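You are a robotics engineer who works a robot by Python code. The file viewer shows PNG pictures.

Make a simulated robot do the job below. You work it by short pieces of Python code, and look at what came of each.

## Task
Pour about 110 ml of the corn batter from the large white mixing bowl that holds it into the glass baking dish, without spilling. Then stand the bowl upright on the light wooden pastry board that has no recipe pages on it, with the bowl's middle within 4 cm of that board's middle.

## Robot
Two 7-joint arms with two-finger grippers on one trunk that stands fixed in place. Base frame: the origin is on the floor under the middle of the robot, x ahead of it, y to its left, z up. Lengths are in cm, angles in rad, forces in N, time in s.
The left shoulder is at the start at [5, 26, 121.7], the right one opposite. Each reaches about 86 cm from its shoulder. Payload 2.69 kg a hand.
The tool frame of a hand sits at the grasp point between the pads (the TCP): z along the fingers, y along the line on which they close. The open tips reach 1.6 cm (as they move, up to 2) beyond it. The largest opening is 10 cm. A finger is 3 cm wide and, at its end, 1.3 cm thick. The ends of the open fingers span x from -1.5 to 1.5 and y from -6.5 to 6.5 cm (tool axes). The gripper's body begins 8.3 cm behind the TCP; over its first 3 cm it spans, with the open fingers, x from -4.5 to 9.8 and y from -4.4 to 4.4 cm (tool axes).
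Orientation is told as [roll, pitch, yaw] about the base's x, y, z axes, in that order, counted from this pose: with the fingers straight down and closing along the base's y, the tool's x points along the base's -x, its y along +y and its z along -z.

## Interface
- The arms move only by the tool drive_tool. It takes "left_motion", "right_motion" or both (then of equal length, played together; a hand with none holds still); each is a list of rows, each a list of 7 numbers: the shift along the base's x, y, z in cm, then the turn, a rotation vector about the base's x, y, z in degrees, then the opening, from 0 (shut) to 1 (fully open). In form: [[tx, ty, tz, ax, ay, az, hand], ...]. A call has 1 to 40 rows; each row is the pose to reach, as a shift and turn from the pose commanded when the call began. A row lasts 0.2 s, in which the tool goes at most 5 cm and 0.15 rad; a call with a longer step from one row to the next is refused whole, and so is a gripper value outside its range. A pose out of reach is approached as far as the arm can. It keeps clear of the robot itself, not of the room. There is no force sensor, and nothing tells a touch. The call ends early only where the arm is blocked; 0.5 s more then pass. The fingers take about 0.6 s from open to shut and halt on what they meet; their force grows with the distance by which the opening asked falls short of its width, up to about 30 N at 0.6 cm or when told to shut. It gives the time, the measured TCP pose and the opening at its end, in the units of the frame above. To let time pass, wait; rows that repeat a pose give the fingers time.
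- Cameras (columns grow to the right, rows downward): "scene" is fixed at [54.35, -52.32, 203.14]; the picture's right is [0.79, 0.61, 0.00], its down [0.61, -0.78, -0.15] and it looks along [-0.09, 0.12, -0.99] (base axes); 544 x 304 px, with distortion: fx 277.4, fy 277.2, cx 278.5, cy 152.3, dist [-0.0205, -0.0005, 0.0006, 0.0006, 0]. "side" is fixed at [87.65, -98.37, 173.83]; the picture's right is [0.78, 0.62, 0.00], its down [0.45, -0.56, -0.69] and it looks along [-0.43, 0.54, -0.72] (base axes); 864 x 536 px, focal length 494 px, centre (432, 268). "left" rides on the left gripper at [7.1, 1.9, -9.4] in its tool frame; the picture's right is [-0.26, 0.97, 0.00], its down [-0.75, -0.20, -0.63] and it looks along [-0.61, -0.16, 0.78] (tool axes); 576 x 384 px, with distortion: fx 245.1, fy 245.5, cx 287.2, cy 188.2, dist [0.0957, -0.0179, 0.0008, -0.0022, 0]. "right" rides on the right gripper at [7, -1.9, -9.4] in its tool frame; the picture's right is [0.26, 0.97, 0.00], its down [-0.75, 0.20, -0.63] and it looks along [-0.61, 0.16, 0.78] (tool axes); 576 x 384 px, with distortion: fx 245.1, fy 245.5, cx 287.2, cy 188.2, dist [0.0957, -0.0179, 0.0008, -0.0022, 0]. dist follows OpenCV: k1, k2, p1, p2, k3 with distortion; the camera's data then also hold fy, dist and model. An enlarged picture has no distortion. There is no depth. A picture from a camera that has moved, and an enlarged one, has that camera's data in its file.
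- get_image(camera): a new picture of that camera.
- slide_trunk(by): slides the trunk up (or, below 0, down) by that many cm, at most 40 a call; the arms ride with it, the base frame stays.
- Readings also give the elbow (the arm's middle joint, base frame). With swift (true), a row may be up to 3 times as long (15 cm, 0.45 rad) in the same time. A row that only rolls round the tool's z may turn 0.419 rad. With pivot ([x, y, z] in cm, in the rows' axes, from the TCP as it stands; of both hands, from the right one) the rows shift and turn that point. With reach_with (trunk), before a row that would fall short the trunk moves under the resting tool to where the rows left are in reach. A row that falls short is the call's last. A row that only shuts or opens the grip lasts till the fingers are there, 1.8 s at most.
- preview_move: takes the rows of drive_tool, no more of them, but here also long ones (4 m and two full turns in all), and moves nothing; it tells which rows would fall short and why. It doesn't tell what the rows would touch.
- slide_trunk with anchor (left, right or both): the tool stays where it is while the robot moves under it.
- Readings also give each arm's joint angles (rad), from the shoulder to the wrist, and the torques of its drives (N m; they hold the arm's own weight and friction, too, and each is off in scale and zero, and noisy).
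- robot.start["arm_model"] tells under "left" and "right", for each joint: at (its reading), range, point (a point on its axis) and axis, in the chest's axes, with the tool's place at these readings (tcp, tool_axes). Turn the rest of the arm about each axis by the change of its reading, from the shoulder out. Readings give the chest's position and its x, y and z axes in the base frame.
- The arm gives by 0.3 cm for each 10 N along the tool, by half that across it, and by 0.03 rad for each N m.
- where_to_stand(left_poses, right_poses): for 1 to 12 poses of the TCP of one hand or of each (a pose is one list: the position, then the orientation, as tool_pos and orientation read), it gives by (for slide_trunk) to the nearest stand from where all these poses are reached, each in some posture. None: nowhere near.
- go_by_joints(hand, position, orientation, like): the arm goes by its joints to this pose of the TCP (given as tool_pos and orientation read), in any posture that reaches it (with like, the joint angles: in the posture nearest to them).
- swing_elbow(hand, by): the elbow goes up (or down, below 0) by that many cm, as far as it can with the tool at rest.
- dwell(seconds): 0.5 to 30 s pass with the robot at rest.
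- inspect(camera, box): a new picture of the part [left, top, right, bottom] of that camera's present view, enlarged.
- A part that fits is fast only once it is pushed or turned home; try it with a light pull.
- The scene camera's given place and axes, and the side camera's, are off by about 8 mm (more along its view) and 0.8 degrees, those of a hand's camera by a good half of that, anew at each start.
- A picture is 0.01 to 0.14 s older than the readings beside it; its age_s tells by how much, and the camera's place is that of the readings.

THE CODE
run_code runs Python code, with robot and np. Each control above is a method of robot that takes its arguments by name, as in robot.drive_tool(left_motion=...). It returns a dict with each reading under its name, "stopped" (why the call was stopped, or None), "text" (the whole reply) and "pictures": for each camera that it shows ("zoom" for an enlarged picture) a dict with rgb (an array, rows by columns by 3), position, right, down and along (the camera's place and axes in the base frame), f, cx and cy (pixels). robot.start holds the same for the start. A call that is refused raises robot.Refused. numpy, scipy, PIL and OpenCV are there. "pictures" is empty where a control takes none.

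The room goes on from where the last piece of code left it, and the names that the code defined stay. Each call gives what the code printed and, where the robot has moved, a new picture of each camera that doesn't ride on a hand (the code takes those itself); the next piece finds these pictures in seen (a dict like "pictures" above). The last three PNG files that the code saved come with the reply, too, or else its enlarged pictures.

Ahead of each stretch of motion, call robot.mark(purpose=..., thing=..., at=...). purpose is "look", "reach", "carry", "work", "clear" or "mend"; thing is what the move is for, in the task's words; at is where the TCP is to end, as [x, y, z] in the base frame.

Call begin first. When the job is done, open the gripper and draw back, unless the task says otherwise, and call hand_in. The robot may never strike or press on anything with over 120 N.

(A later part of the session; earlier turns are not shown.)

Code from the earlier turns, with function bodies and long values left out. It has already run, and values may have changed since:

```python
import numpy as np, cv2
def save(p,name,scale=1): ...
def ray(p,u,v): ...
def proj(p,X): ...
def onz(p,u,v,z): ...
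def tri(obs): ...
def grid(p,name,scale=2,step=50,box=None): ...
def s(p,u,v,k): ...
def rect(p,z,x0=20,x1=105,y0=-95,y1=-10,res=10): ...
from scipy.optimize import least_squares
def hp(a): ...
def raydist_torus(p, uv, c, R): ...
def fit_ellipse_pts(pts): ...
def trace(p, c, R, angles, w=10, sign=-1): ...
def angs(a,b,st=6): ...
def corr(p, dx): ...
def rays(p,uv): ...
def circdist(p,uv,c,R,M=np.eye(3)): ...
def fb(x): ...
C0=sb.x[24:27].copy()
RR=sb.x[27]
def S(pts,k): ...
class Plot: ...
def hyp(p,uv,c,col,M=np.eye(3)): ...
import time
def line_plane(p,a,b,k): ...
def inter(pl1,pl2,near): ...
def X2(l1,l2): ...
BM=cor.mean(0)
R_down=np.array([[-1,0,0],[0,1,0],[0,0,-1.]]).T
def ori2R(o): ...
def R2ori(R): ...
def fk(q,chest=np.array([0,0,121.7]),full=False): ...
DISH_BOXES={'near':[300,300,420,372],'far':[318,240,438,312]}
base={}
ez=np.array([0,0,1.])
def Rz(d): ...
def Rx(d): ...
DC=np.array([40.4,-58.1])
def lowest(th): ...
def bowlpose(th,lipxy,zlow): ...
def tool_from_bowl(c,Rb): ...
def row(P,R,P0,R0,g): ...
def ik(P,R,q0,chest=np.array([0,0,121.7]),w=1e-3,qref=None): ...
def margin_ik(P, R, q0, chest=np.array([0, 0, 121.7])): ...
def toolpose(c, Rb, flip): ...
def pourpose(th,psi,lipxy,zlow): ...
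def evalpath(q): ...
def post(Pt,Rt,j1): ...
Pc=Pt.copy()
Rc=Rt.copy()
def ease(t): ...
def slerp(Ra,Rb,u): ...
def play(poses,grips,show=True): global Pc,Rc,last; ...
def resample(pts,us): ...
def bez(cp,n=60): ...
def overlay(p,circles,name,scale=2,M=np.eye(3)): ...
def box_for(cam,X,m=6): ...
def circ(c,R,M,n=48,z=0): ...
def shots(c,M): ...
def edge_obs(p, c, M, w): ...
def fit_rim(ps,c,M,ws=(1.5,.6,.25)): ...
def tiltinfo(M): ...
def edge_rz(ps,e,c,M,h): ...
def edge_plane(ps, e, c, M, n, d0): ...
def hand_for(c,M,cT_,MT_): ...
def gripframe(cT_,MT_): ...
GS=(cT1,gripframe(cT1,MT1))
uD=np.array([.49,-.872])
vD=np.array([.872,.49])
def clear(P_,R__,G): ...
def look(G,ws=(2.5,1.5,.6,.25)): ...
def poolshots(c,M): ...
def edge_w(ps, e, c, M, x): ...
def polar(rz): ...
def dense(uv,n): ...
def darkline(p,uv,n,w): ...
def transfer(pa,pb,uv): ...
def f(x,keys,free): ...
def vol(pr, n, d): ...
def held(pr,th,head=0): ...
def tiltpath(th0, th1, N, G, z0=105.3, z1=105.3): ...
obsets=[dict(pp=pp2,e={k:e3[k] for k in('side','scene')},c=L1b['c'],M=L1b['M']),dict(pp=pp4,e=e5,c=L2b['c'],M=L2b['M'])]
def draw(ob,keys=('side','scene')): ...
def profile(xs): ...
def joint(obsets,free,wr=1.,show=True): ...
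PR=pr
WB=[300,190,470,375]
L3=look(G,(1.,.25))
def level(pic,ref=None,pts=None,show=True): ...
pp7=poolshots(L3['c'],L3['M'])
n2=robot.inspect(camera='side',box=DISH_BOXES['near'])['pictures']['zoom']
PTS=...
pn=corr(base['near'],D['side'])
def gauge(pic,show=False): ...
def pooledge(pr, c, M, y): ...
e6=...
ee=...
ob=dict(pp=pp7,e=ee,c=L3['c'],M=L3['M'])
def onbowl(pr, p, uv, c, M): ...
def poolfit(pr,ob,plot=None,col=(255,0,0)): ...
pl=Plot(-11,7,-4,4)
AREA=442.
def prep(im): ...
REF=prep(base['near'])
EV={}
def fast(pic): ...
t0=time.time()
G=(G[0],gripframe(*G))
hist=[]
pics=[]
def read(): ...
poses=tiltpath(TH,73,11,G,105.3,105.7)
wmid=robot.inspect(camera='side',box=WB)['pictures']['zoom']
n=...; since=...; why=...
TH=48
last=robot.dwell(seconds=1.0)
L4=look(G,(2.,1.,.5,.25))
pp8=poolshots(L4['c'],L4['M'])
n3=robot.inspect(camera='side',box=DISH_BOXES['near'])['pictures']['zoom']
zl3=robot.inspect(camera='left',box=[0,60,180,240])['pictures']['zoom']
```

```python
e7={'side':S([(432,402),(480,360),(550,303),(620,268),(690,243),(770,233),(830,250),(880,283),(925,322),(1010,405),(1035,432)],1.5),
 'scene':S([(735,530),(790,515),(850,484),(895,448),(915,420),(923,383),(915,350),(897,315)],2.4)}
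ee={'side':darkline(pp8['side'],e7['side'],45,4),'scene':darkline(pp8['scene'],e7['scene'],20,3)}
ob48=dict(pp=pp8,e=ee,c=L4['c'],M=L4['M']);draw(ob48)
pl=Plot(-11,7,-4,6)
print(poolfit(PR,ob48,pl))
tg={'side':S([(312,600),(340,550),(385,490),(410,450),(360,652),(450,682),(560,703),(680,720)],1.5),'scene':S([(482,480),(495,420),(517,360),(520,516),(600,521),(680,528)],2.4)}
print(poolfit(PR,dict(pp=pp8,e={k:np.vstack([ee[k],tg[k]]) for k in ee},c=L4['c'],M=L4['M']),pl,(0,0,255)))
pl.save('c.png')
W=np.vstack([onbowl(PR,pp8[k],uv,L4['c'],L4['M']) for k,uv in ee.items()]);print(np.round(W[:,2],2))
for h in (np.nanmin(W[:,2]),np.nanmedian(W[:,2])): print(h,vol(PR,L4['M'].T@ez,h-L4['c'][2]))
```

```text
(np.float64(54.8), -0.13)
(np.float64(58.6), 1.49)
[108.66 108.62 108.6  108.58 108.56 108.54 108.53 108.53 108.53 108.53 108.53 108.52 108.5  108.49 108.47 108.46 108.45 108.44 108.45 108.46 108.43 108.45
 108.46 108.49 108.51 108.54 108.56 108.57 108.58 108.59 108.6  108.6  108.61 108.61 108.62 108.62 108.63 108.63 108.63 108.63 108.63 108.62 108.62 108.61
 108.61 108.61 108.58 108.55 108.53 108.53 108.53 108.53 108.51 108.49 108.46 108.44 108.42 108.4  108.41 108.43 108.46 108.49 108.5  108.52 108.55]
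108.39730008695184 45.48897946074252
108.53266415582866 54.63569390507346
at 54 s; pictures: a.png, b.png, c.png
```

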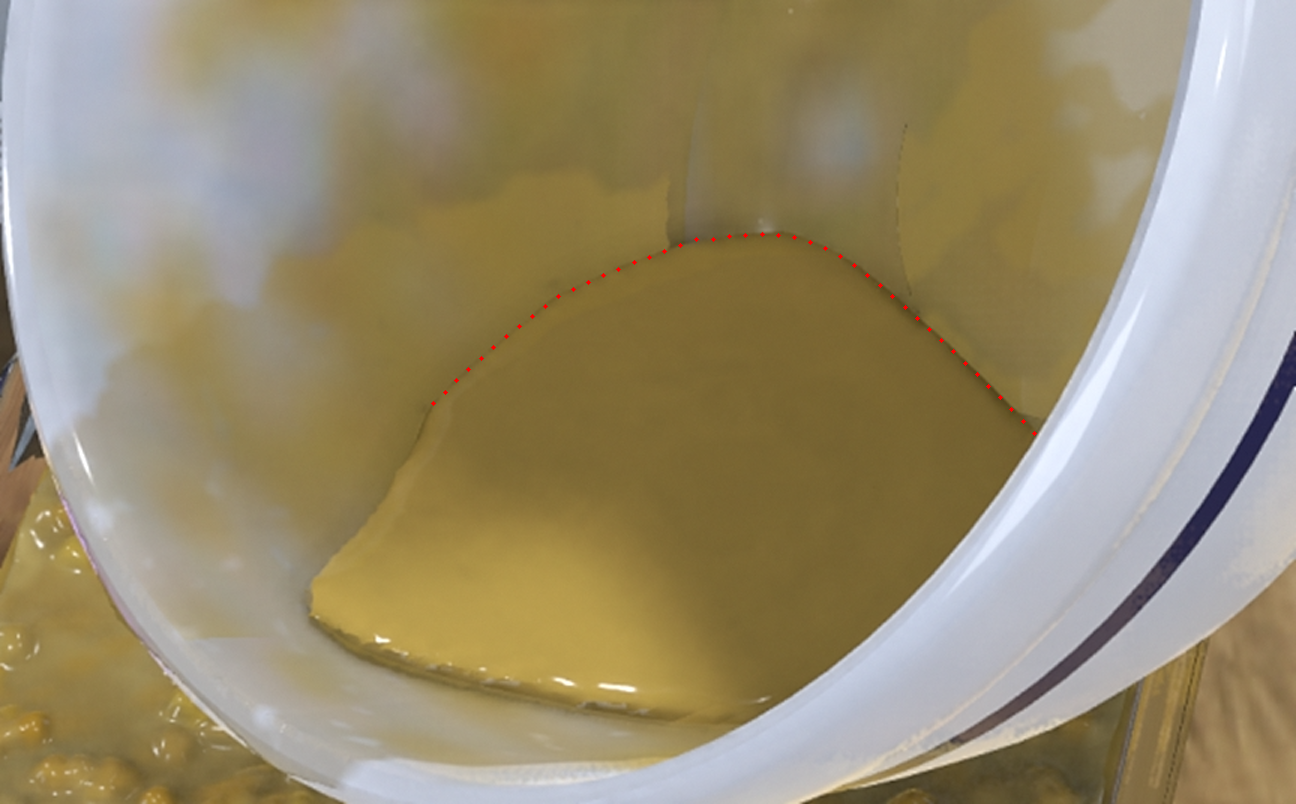

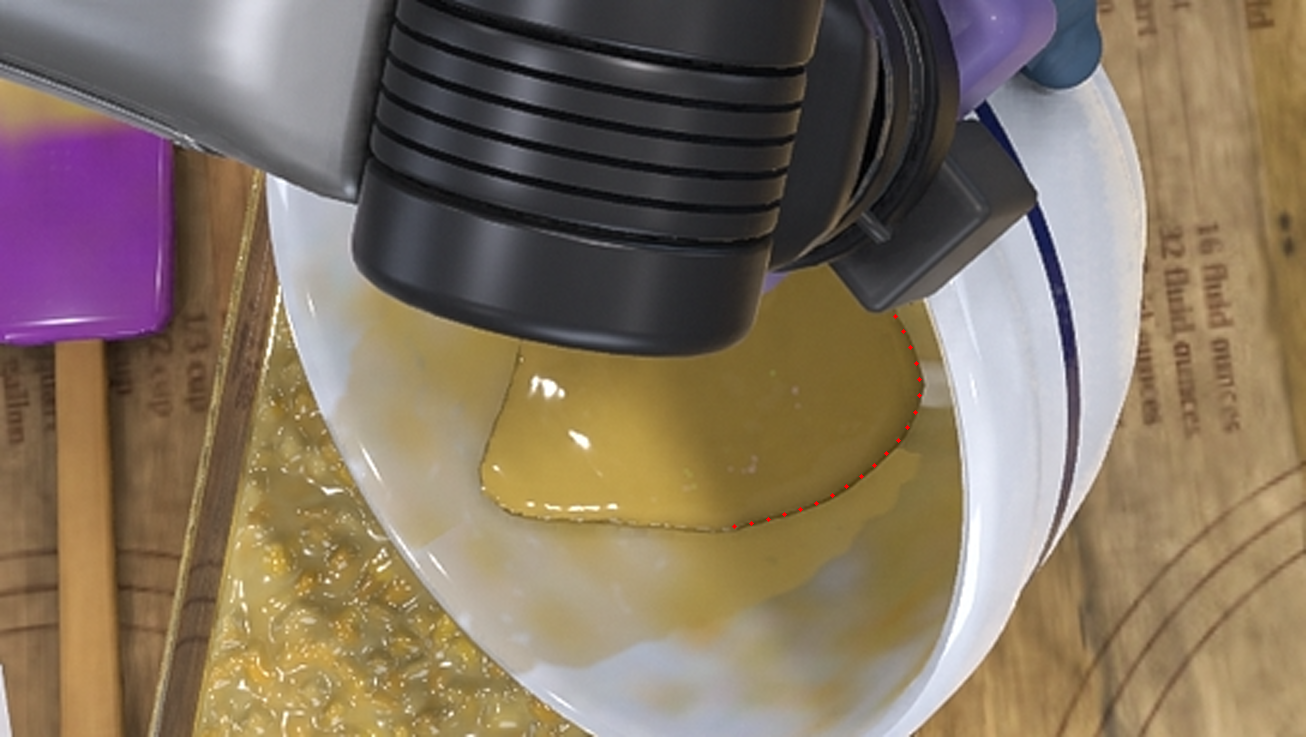

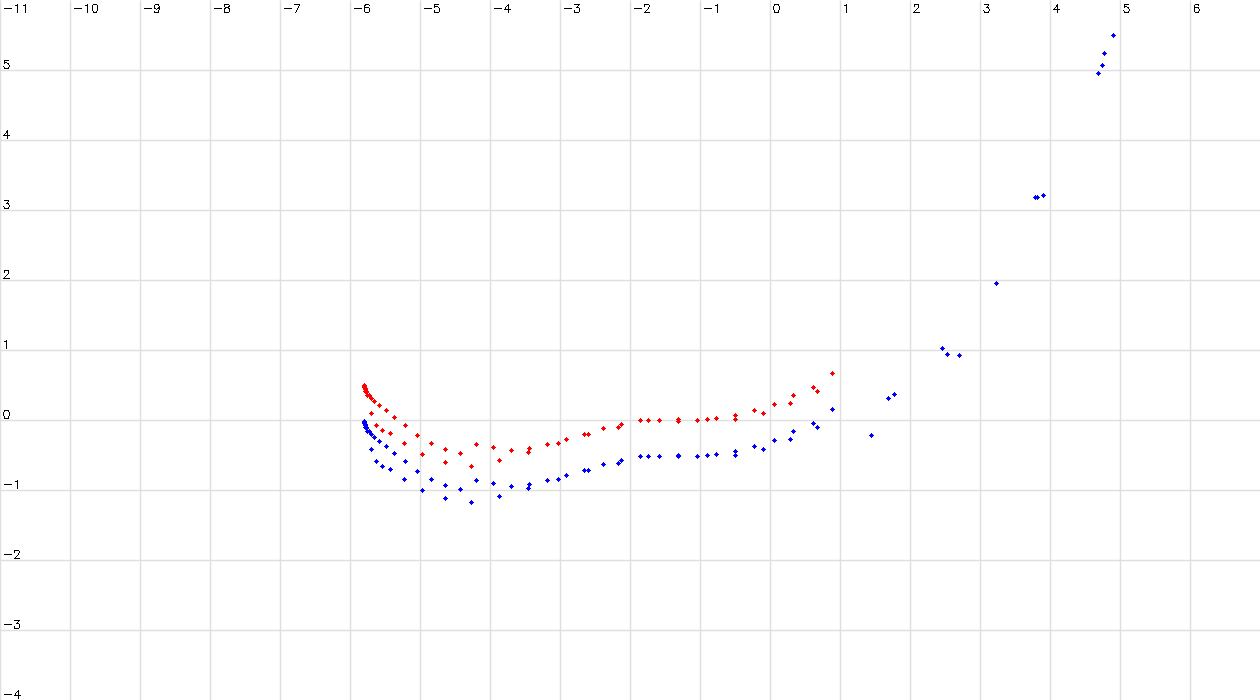

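```python
G=L4['G'];G=(G[0],gripframe(*G))
GS2=((GS[0]+G[0])/2,slerp(G[1],GS[1],.7))
c_s,M_s=Pc+Rc@GS2[0],Rc@GS2[1]
PHI=88
c_e=np.r_[BM,C0[2]+1.2];M_e=Rz(PHI-90)
N=26;us=ease(np.arange(1,N+1)/N)
CC,L=resample(bez([c_s,c_s+[5,2,2],c_e+[-3,-1,11.5],c_e]),us)
poses=[hand_for(c_,slerp(M_s,M_e,ease(min(1,(i+1)/(N*.68)))),*GS2) for i,c_ in enumerate(CC)]
for i,(P_,R__) in enumerate(poses):
    if i%2: print(np.round(P_,1),clear(P_,R__,GS2),tiltinfo(R__@GS2[1]),round(float(np.linalg.norm(P_-poses[i-1][0])),2))
Pf,Rf=poses[-1]
w=poses+[(Pf-ez*1.3,Rf),(Pf+[0,2,7],Rf),(Pf+[-8,1,16],Rx(10)@Rf)]
print(robot.preview_move(right_motion=[row(P_,R__,Pc,Rc,0) for P_,R__ in w])['text'])
print(margin_ik(Pf,Rf,np.array(last['right_joint angles'])))
```

```text
[ 44.2 -43.2 122. ] (3.0, 105.8) (46.71, -104.6) 0.37
[ 45.2 -42.4 121.5] (3.1, 105.9) (42.13, -103.9) 0.79
[ 46.9 -41.5 120.7] (3.2, 106.0) (35.51, -102.9) 1.12
[ 49.  -40.5 119.6] (3.4, 106.2) (27.69, -101.8) 1.36
[ 51.5 -39.6 118.2] (3.8, 106.5) (19.51, -100.7) 1.53
[ 54.2 -38.9 116.6] (4.3, 106.7) (11.81, -99.7) 1.64
[ 57.1 -38.3 114.8] (5.2, 106.6) (5.43, -98.9) 1.69
[ 59.8 -37.8 113. ] (6.5, 105.9) (1.23, -98.4) 1.66
[ 62.2 -37.1 111.1] (7.6, 104.4) (0.0, -91.3) 1.5
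[ 63.9 -36.6 109.2] (8.3, 102.4) (0.0, -91.3) 1.27
[ 65.  -36.2 107.4] (8.5, 100.6) (0.0, -91.3) 0.97
[ 65.4 -36.1 106.1] (8.5, 99.3) (0.0, -91.3) 0.59
[ 65.6 -36.  105.6] (8.5, 98.8) (0.0, -91.3) 0.13
every row is in reach
(array([ 1.80398355,  0.37317655, -2.08609552,  0.85532711, -1.58237167,  1.61631021, -2.73377036]), np.float64(7.6138108299605e-05), np.float64(0.2681996425147788))
at 54 s; pictures: scene, side
```

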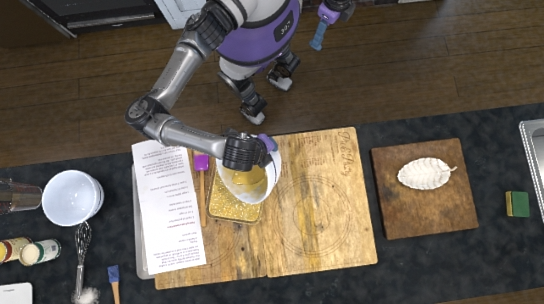

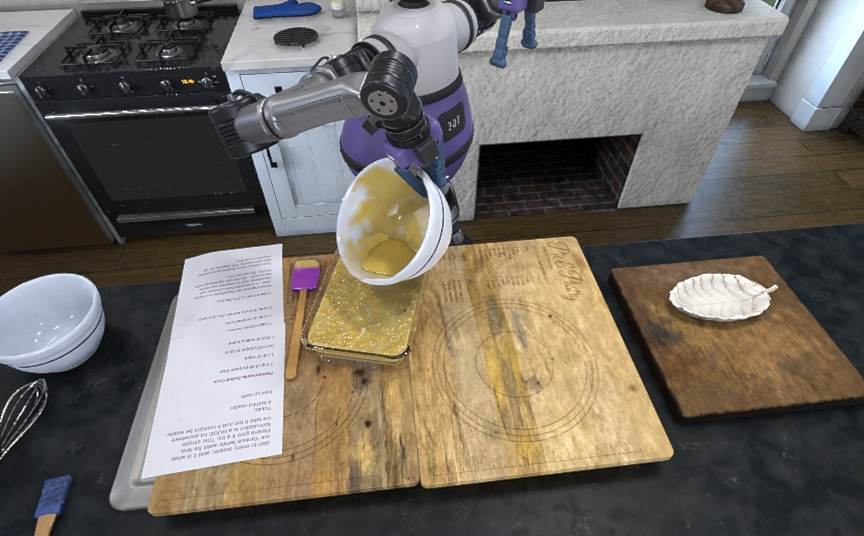

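```python
robot.mark(purpose='carry',thing='large white mixing bowl',at=[round(float(v),1) for v in Pf-ez*1.2])
r=play(poses,0.0)
L5=look(GS2,(1.5,.6,.25))
overlay(L5['ps']['side'],[(L5['c'],RR)],'a.png',1.5,L5['M']);overlay(L5['ps']['scene'],[(L5['c'],RR)],'b.png',2,L5['M'])
save(robot.inspect(camera='side',box=[290,230,470,375])['pictures']['zoom'],'c.png',1.5)
```

```text
t 60.2 stopped None pos [ 65.54 -35.93 105.42] err [-0.02  0.12 -0.19] rot err [-0.18 -0.03 -0.29] gap 0.77 
 q [1.794, 0.379, -2.066, 0.864, -1.604, 1.623, -2.719] tau [30.97, -2.16, 5.15, -4.38, -2.85, 1.53, -0.09] chest [0.22, -0.07, 122.0]
bowl [ 65.22 -45.96 110.8 ] (0.32, -71.7) (126, 0.013) in hand vs aligned [-10.22   0.23   0.77] [  0.39 -11.38   0.2 ]
at 61 s; pictures: scene, side, a.png, b.png, c.png
```

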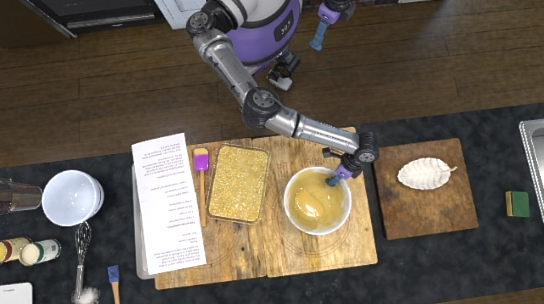

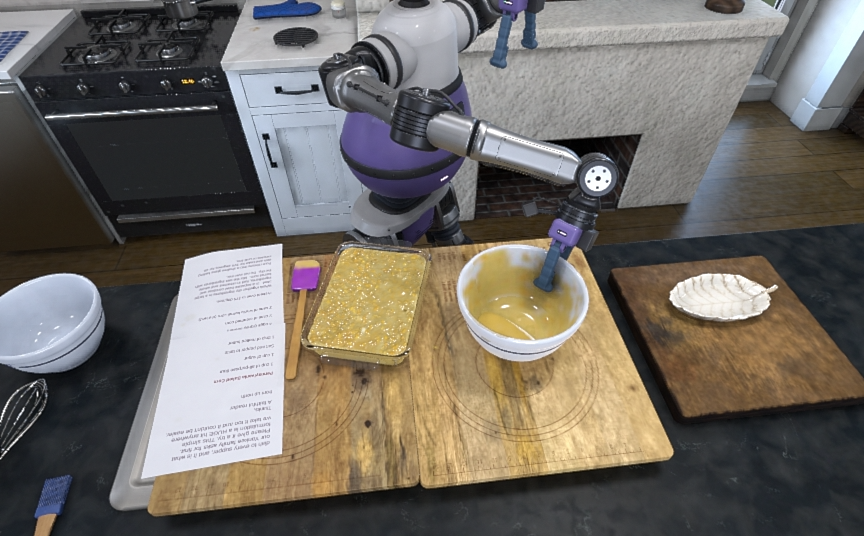

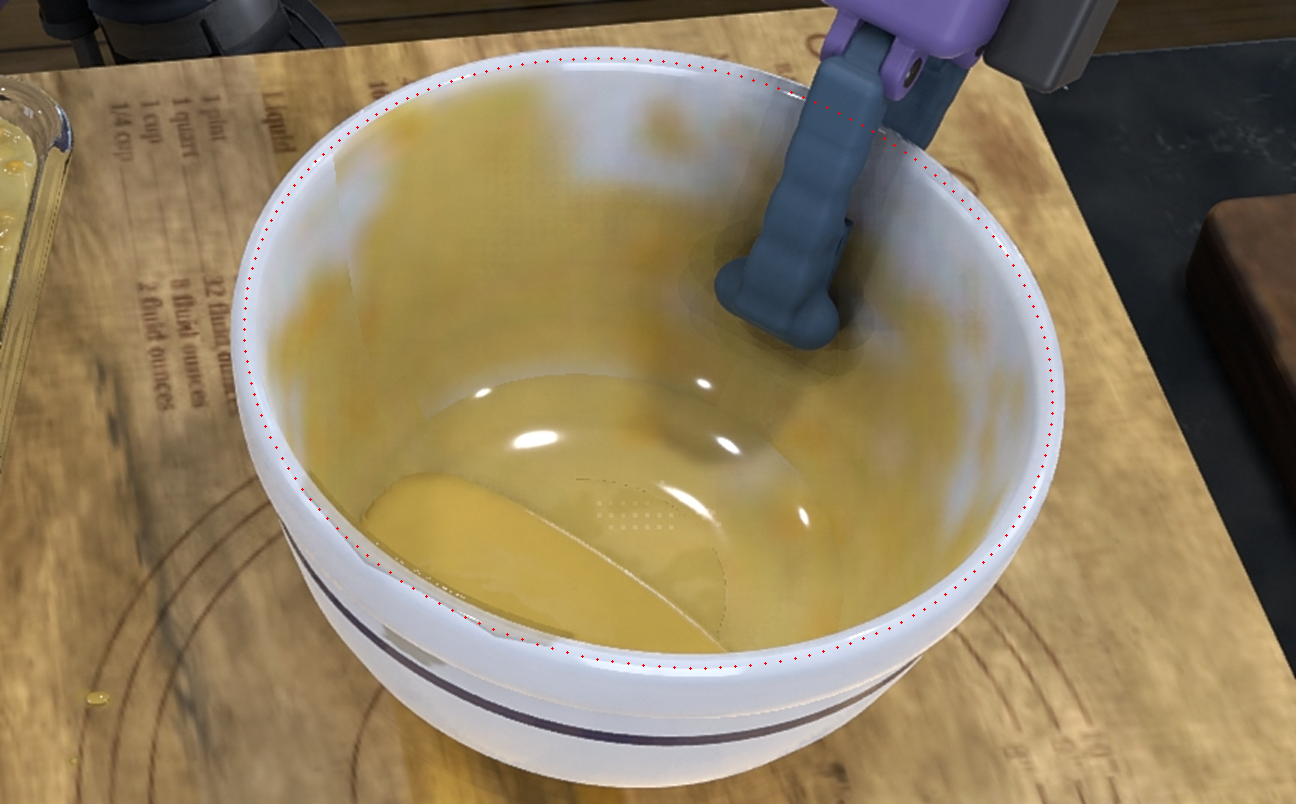

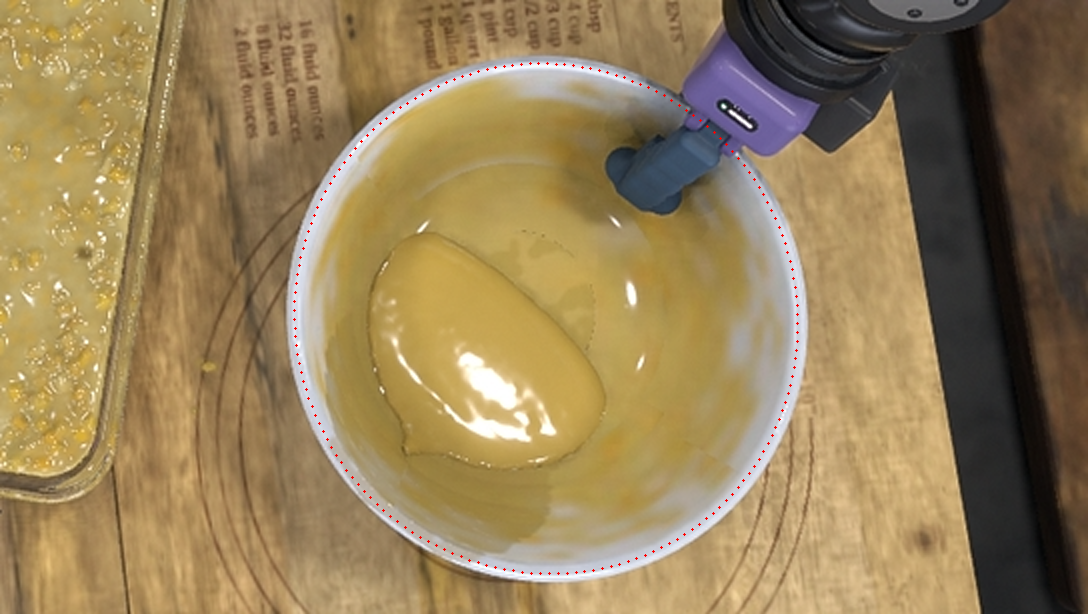

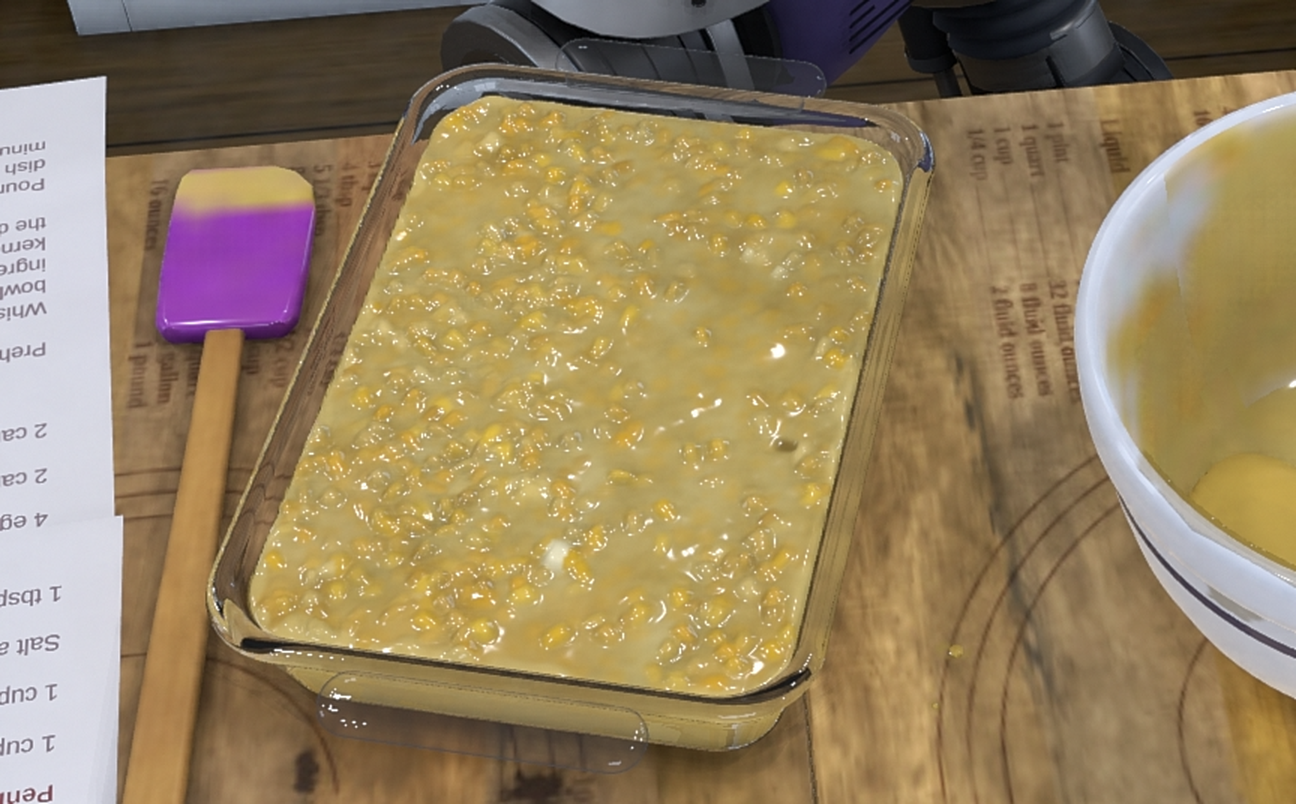

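```python
dz=L5['c'][2]-C0[2]+.2
Pe=Pc-ez*dz;Re=Rx(-.3)@Rc
robot.mark(purpose='carry',thing='large white mixing bowl',at=[round(float(v),1) for v in Pe])
N=5;r=play([(Pc+(Pe-Pc)*ease(i/N),slerp(Rc,Re,ease(i/N))) for i in range(1,N+1)],0.0)
L6=look(L5['G'],(.8,.25))
save(L6['ps']['side'],'a.png',1.5)
```

```text
t 62.3 stopped None pos [ 65.52 -35.93 104.48] err [-0.04  0.12  0.05] rot err [ 0.    0.02 -0.17] gap 0.77 
 q [1.777, 0.374, -2.068, 0.86, -1.607, 1.609, -2.712] tau [29.49, -0.44, 5.05, -4.18, -2.67, 1.27, -0.17] chest [0.18, -0.03, 122.01]
bowl [ 65.2  -45.88 109.84] (0.07, 163.7) (125, 0.011) in hand vs aligned [-10.01   0.02   0.87] [  0.41 -11.3    0.19]
at 62 s; pictures: scene, side, a.png
```

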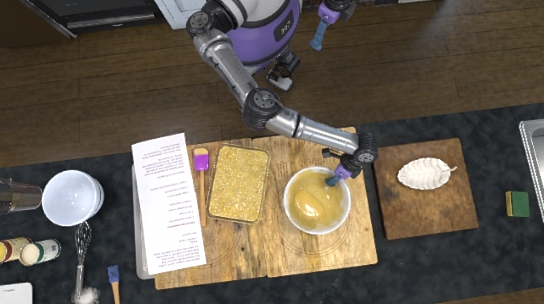

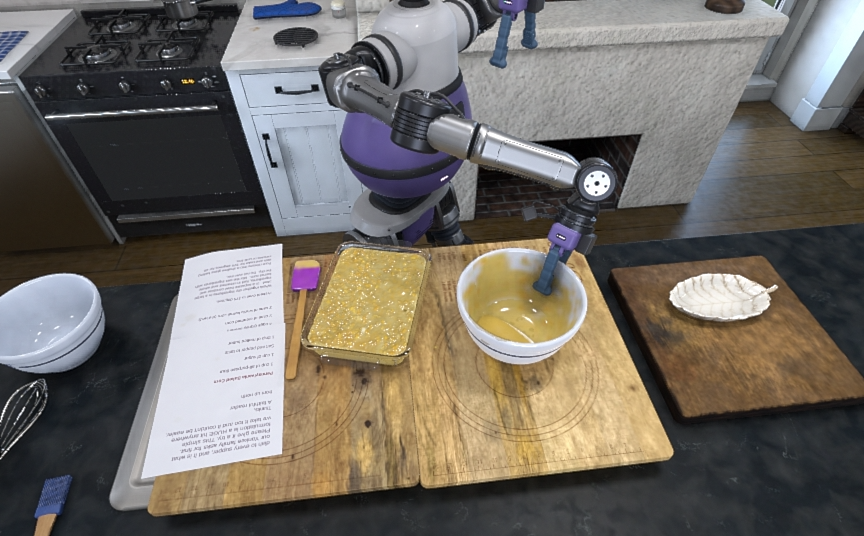

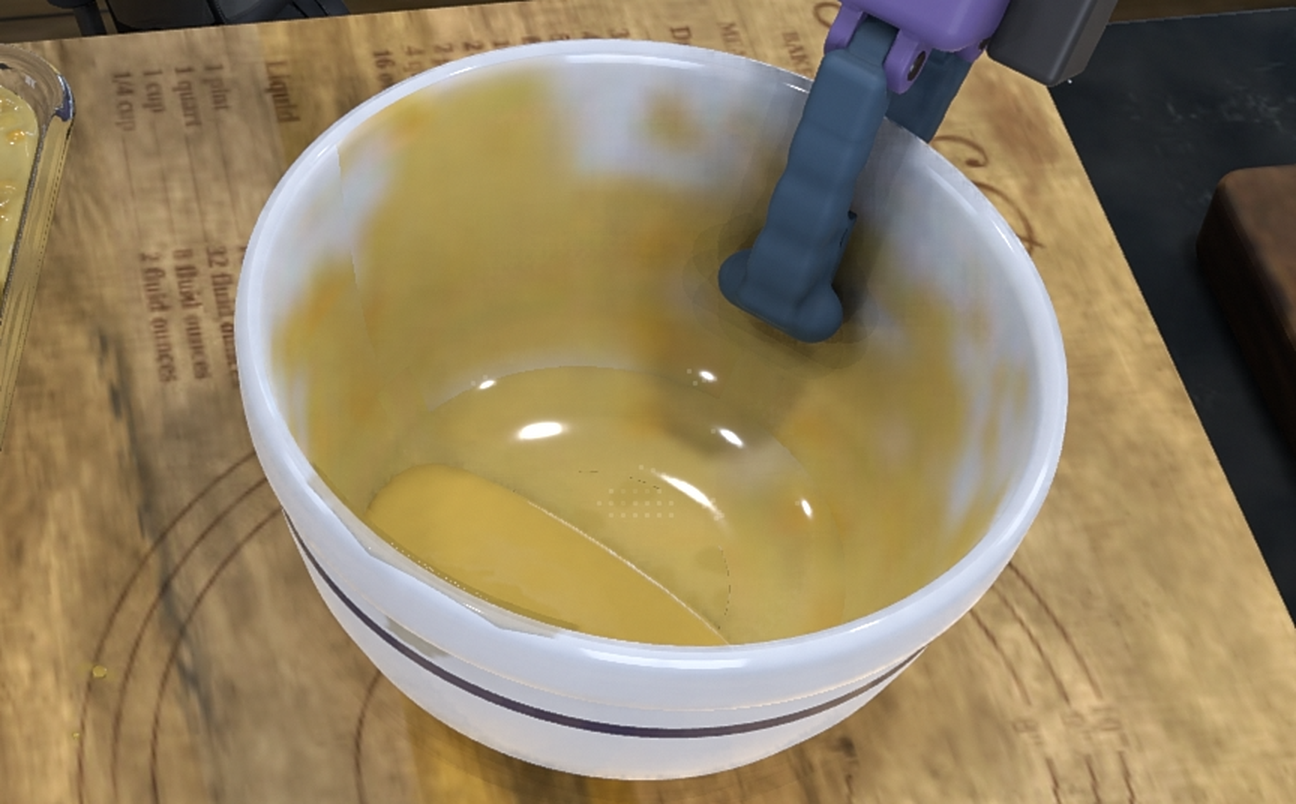

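```python
P0_,R0_=Pc.copy(),Rc.copy()
Rup=Rz(-2)@Rx(-14)@R_down;Rend=Rx(-5)@R_down
J=np.array([P0_[0],L6['c'][1]+11.0,113.0]);Pend=np.array([55,-34,124.])
pts=np.vstack([P0_,bez([J,J+[0,.5,5],Pend+[4,0,-1],Pend])])
N=14;us=ease(np.arange(1,N+1)/N);PP,L=resample(pts,us);uj=np.linalg.norm(J-P0_)/L
R1_=Rx(2)@R0_
poses=[(P0_,R0_),(P0_,Rx(1)@R0_),(P0_,R1_)];gr=[.2,.4,.55]
for P_,u in zip(PP,us):
    poses.append((P_,slerp(R1_,Rup,u/uj) if u<uj else slerp(Rup,Rend,(u-uj)/(1-uj))));gr.append(.55+.45*float(np.clip((u-uj)/(.85-uj),0,1)))
for (P_,R__),g in zip(poses,gr):
    T_=np.array([P_+R__@[0,sg*g*5,1.7] for sg in (-1,1)])-L6['c'];print(np.round(P_,1),round(g,2),'tips r,z',np.round(np.c_[np.hypot(T_[:,0],T_[:,1]),T_[:,2]].ravel(),1))
pv=robot.preview_move(right_motion=[row(P_,R__,Pc,Rc,g) for (P_,R__),g in zip(poses,gr)])['text'];print(pv)
if 'every row is in reach' in pv:
    robot.mark(purpose='clear',thing='large white mixing bowl',at=[float(v) for v in Pend])
    r=play(poses,gr)
    ps=shots(L6['c'],np.eye(3));cf,Mf,info=fit_rim(ps,L6['c'],np.eye(3));print('bowl',cf,tiltinfo(Mf),info,'off board middle',np.linalg.norm(cf[:2]-BM))
    nf=robot.inspect(camera='side',box=DISH_BOXES['near'])['pictures']['zoom'];print(fast(nf))
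    save(robot.inspect(camera='side',box=[280,215,690,500])['pictures']['zoom'],'a.png',1.5)
    save(robot.inspect(camera='scene',box=[190,115,390,290])['pictures']['zoom'],'b.png',2.5)
```

```text
[ 65.6 -36.  104.4] 0.2 tips r,z [ 8.1 -6.4  9.9 -7.4]
[ 65.6 -36.  104.4] 0.4 tips r,z [ 7.3 -6.  10.8 -7.9]
[ 65.6 -36.  104.4] 0.55 tips r,z [ 6.6 -5.7 11.5 -8.2]
[ 65.6 -36.  104.8] 0.55 tips r,z [ 6.7 -5.3 11.6 -7.8]
[ 65.6 -35.9 105.8] 0.55 tips r,z [ 6.8 -4.4 11.8 -6.8]
[ 65.6 -35.6 107.3] 0.55 tips r,z [ 7.  -3.  12.1 -5.1]
[ 65.6 -35.4 109.3] 0.55 tips r,z [ 7.3 -1.2 12.5 -3.1]
[ 65.6 -35.1 111.6] 0.55 tips r,z [ 7.7  0.9 13.  -0.6]
[ 65.5 -34.8 114.1] 0.59 tips r,z [ 7.8  3.3 13.6  1.9]
[ 64.5 -34.5 116.6] 0.69 tips r,z [ 7.7  5.8 14.4  4.3]
[ 63.  -34.4 118.7] 0.78 tips r,z [ 7.7  7.9 15.2  6.5]
[ 61.2 -34.2 120.5] 0.87 tips r,z [ 8.2  9.6 16.2  8.3]
[ 59.4 -34.1 121.9] 0.96 tips r,z [ 9.  11.  17.3  9.7]
[ 57.7 -34.  122.9] 1.0 tips r,z [10.1 12.  18.2 10.8]
[ 56.3 -34.  123.6] 1.0 tips r,z [11.2 12.5 18.9 11.5]
[ 55.3 -34.  123.9] 1.0 tips r,z [11.9 12.8 19.4 11.9]
[ 55. -34. 124.] 1.0 tips r,z [12.2 12.9 19.6 12. ]
every row is in reach
t 67.2 stopped None pos [ 54.95 -33.92 123.98] err [-0.05  0.08 -0.02] rot err [-0.27  0.17 -0.06] gap 9.94 
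 q [2.15, 0.702, -1.845, 1.236, -1.274, 1.866, -2.642] tau [17.08, -3.81, 6.27, -2.06, -0.01, 0.14, -0.11] chest [0.04, 0.09, 121.78]
bowl [ 65.24497354 -45.86283411 109.83039003] (0.06, -179.1) (132, 0.009) off board middle 0.08038444134454563
(107.28018114231863, 18, 3.588521831603313)
at 67 s; pictures: scene, side, a.png, b.png
```

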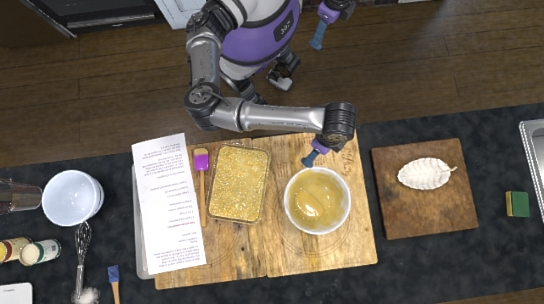

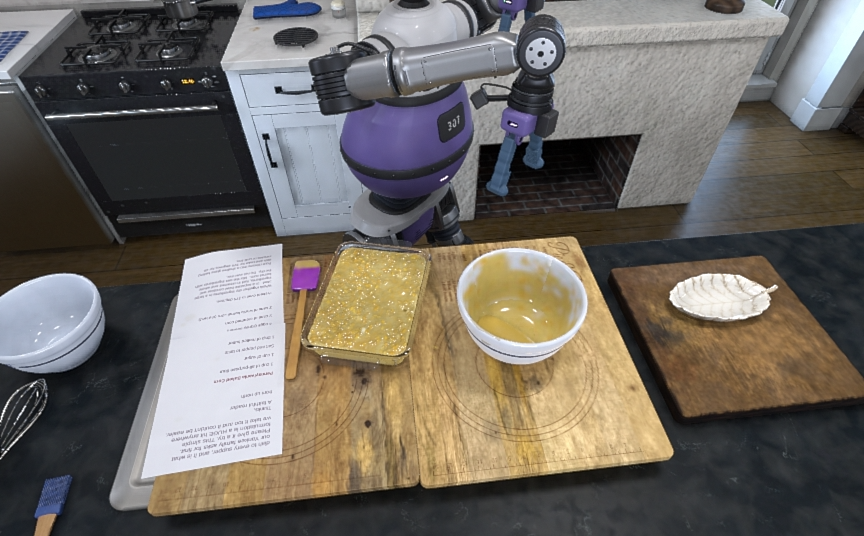

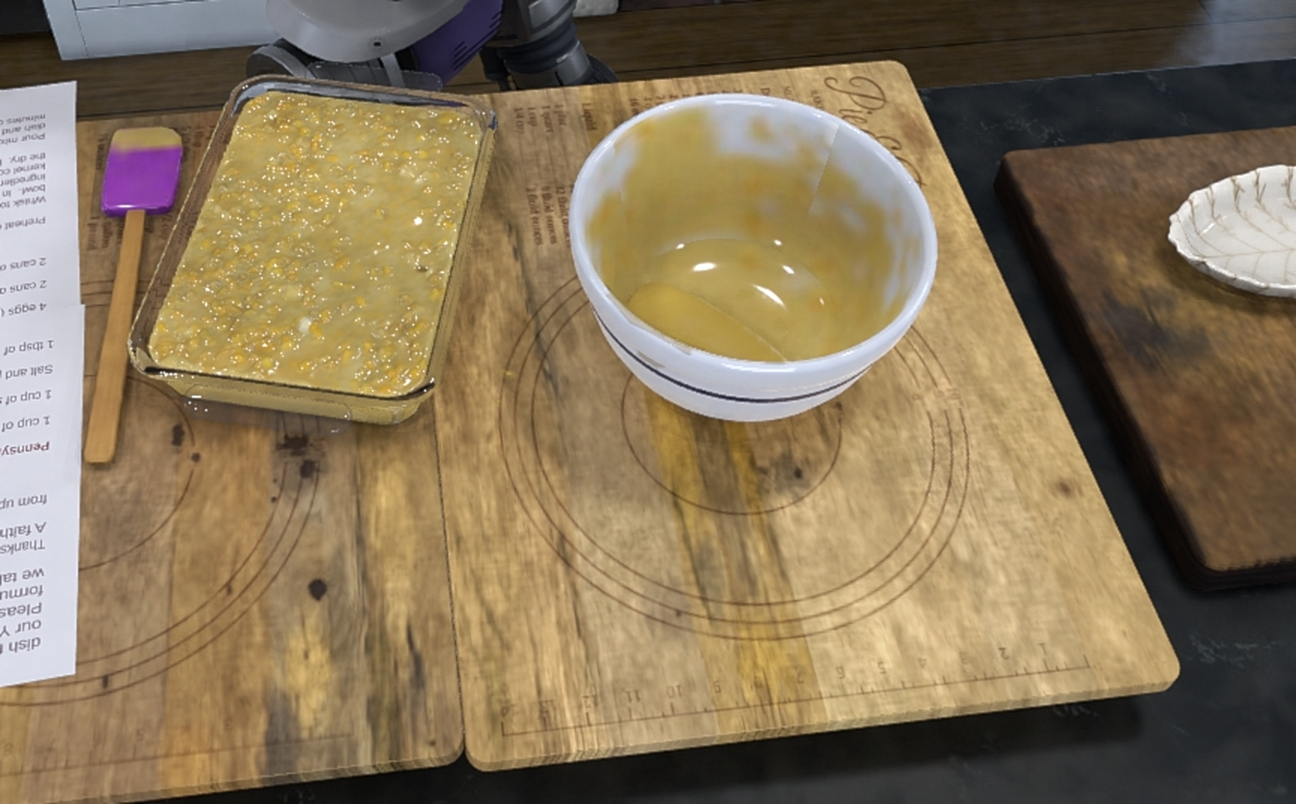

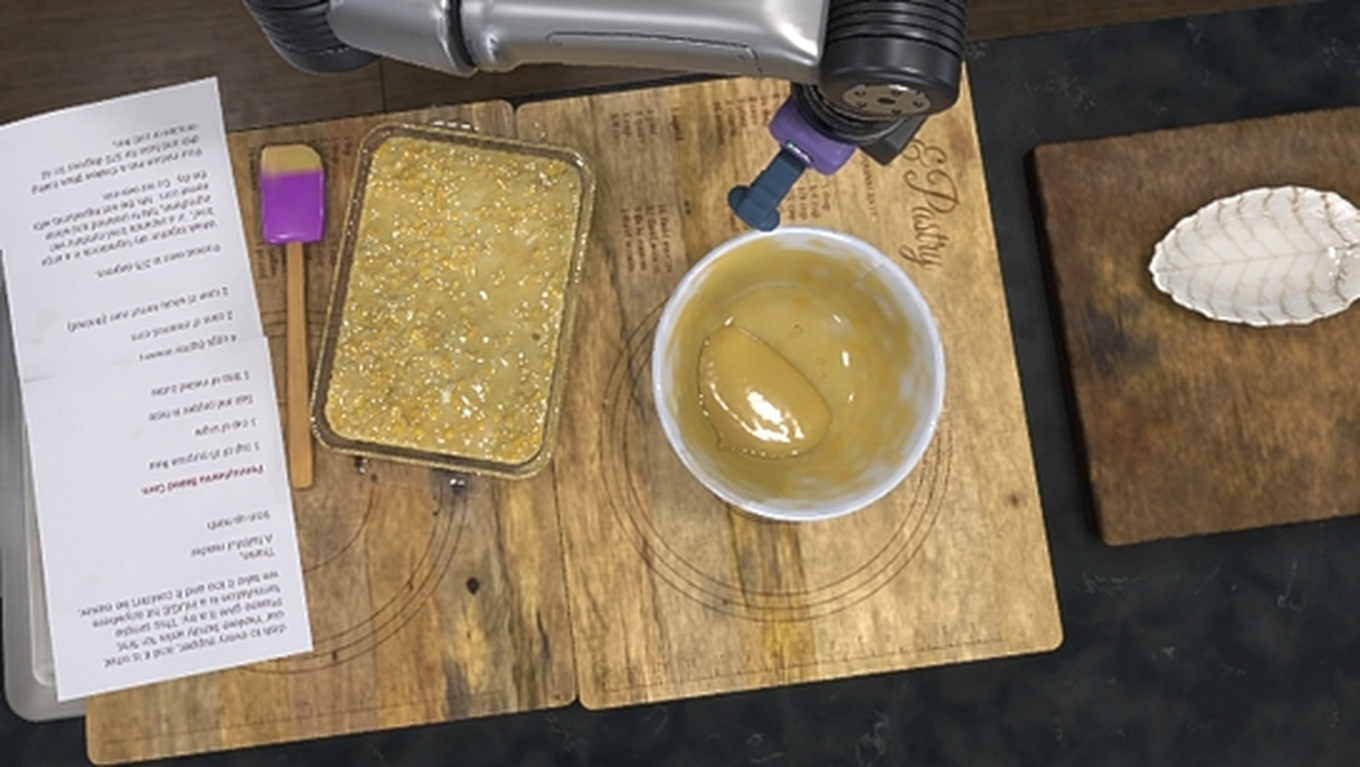

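Request:
hand_in()

```text
Handed in.
```

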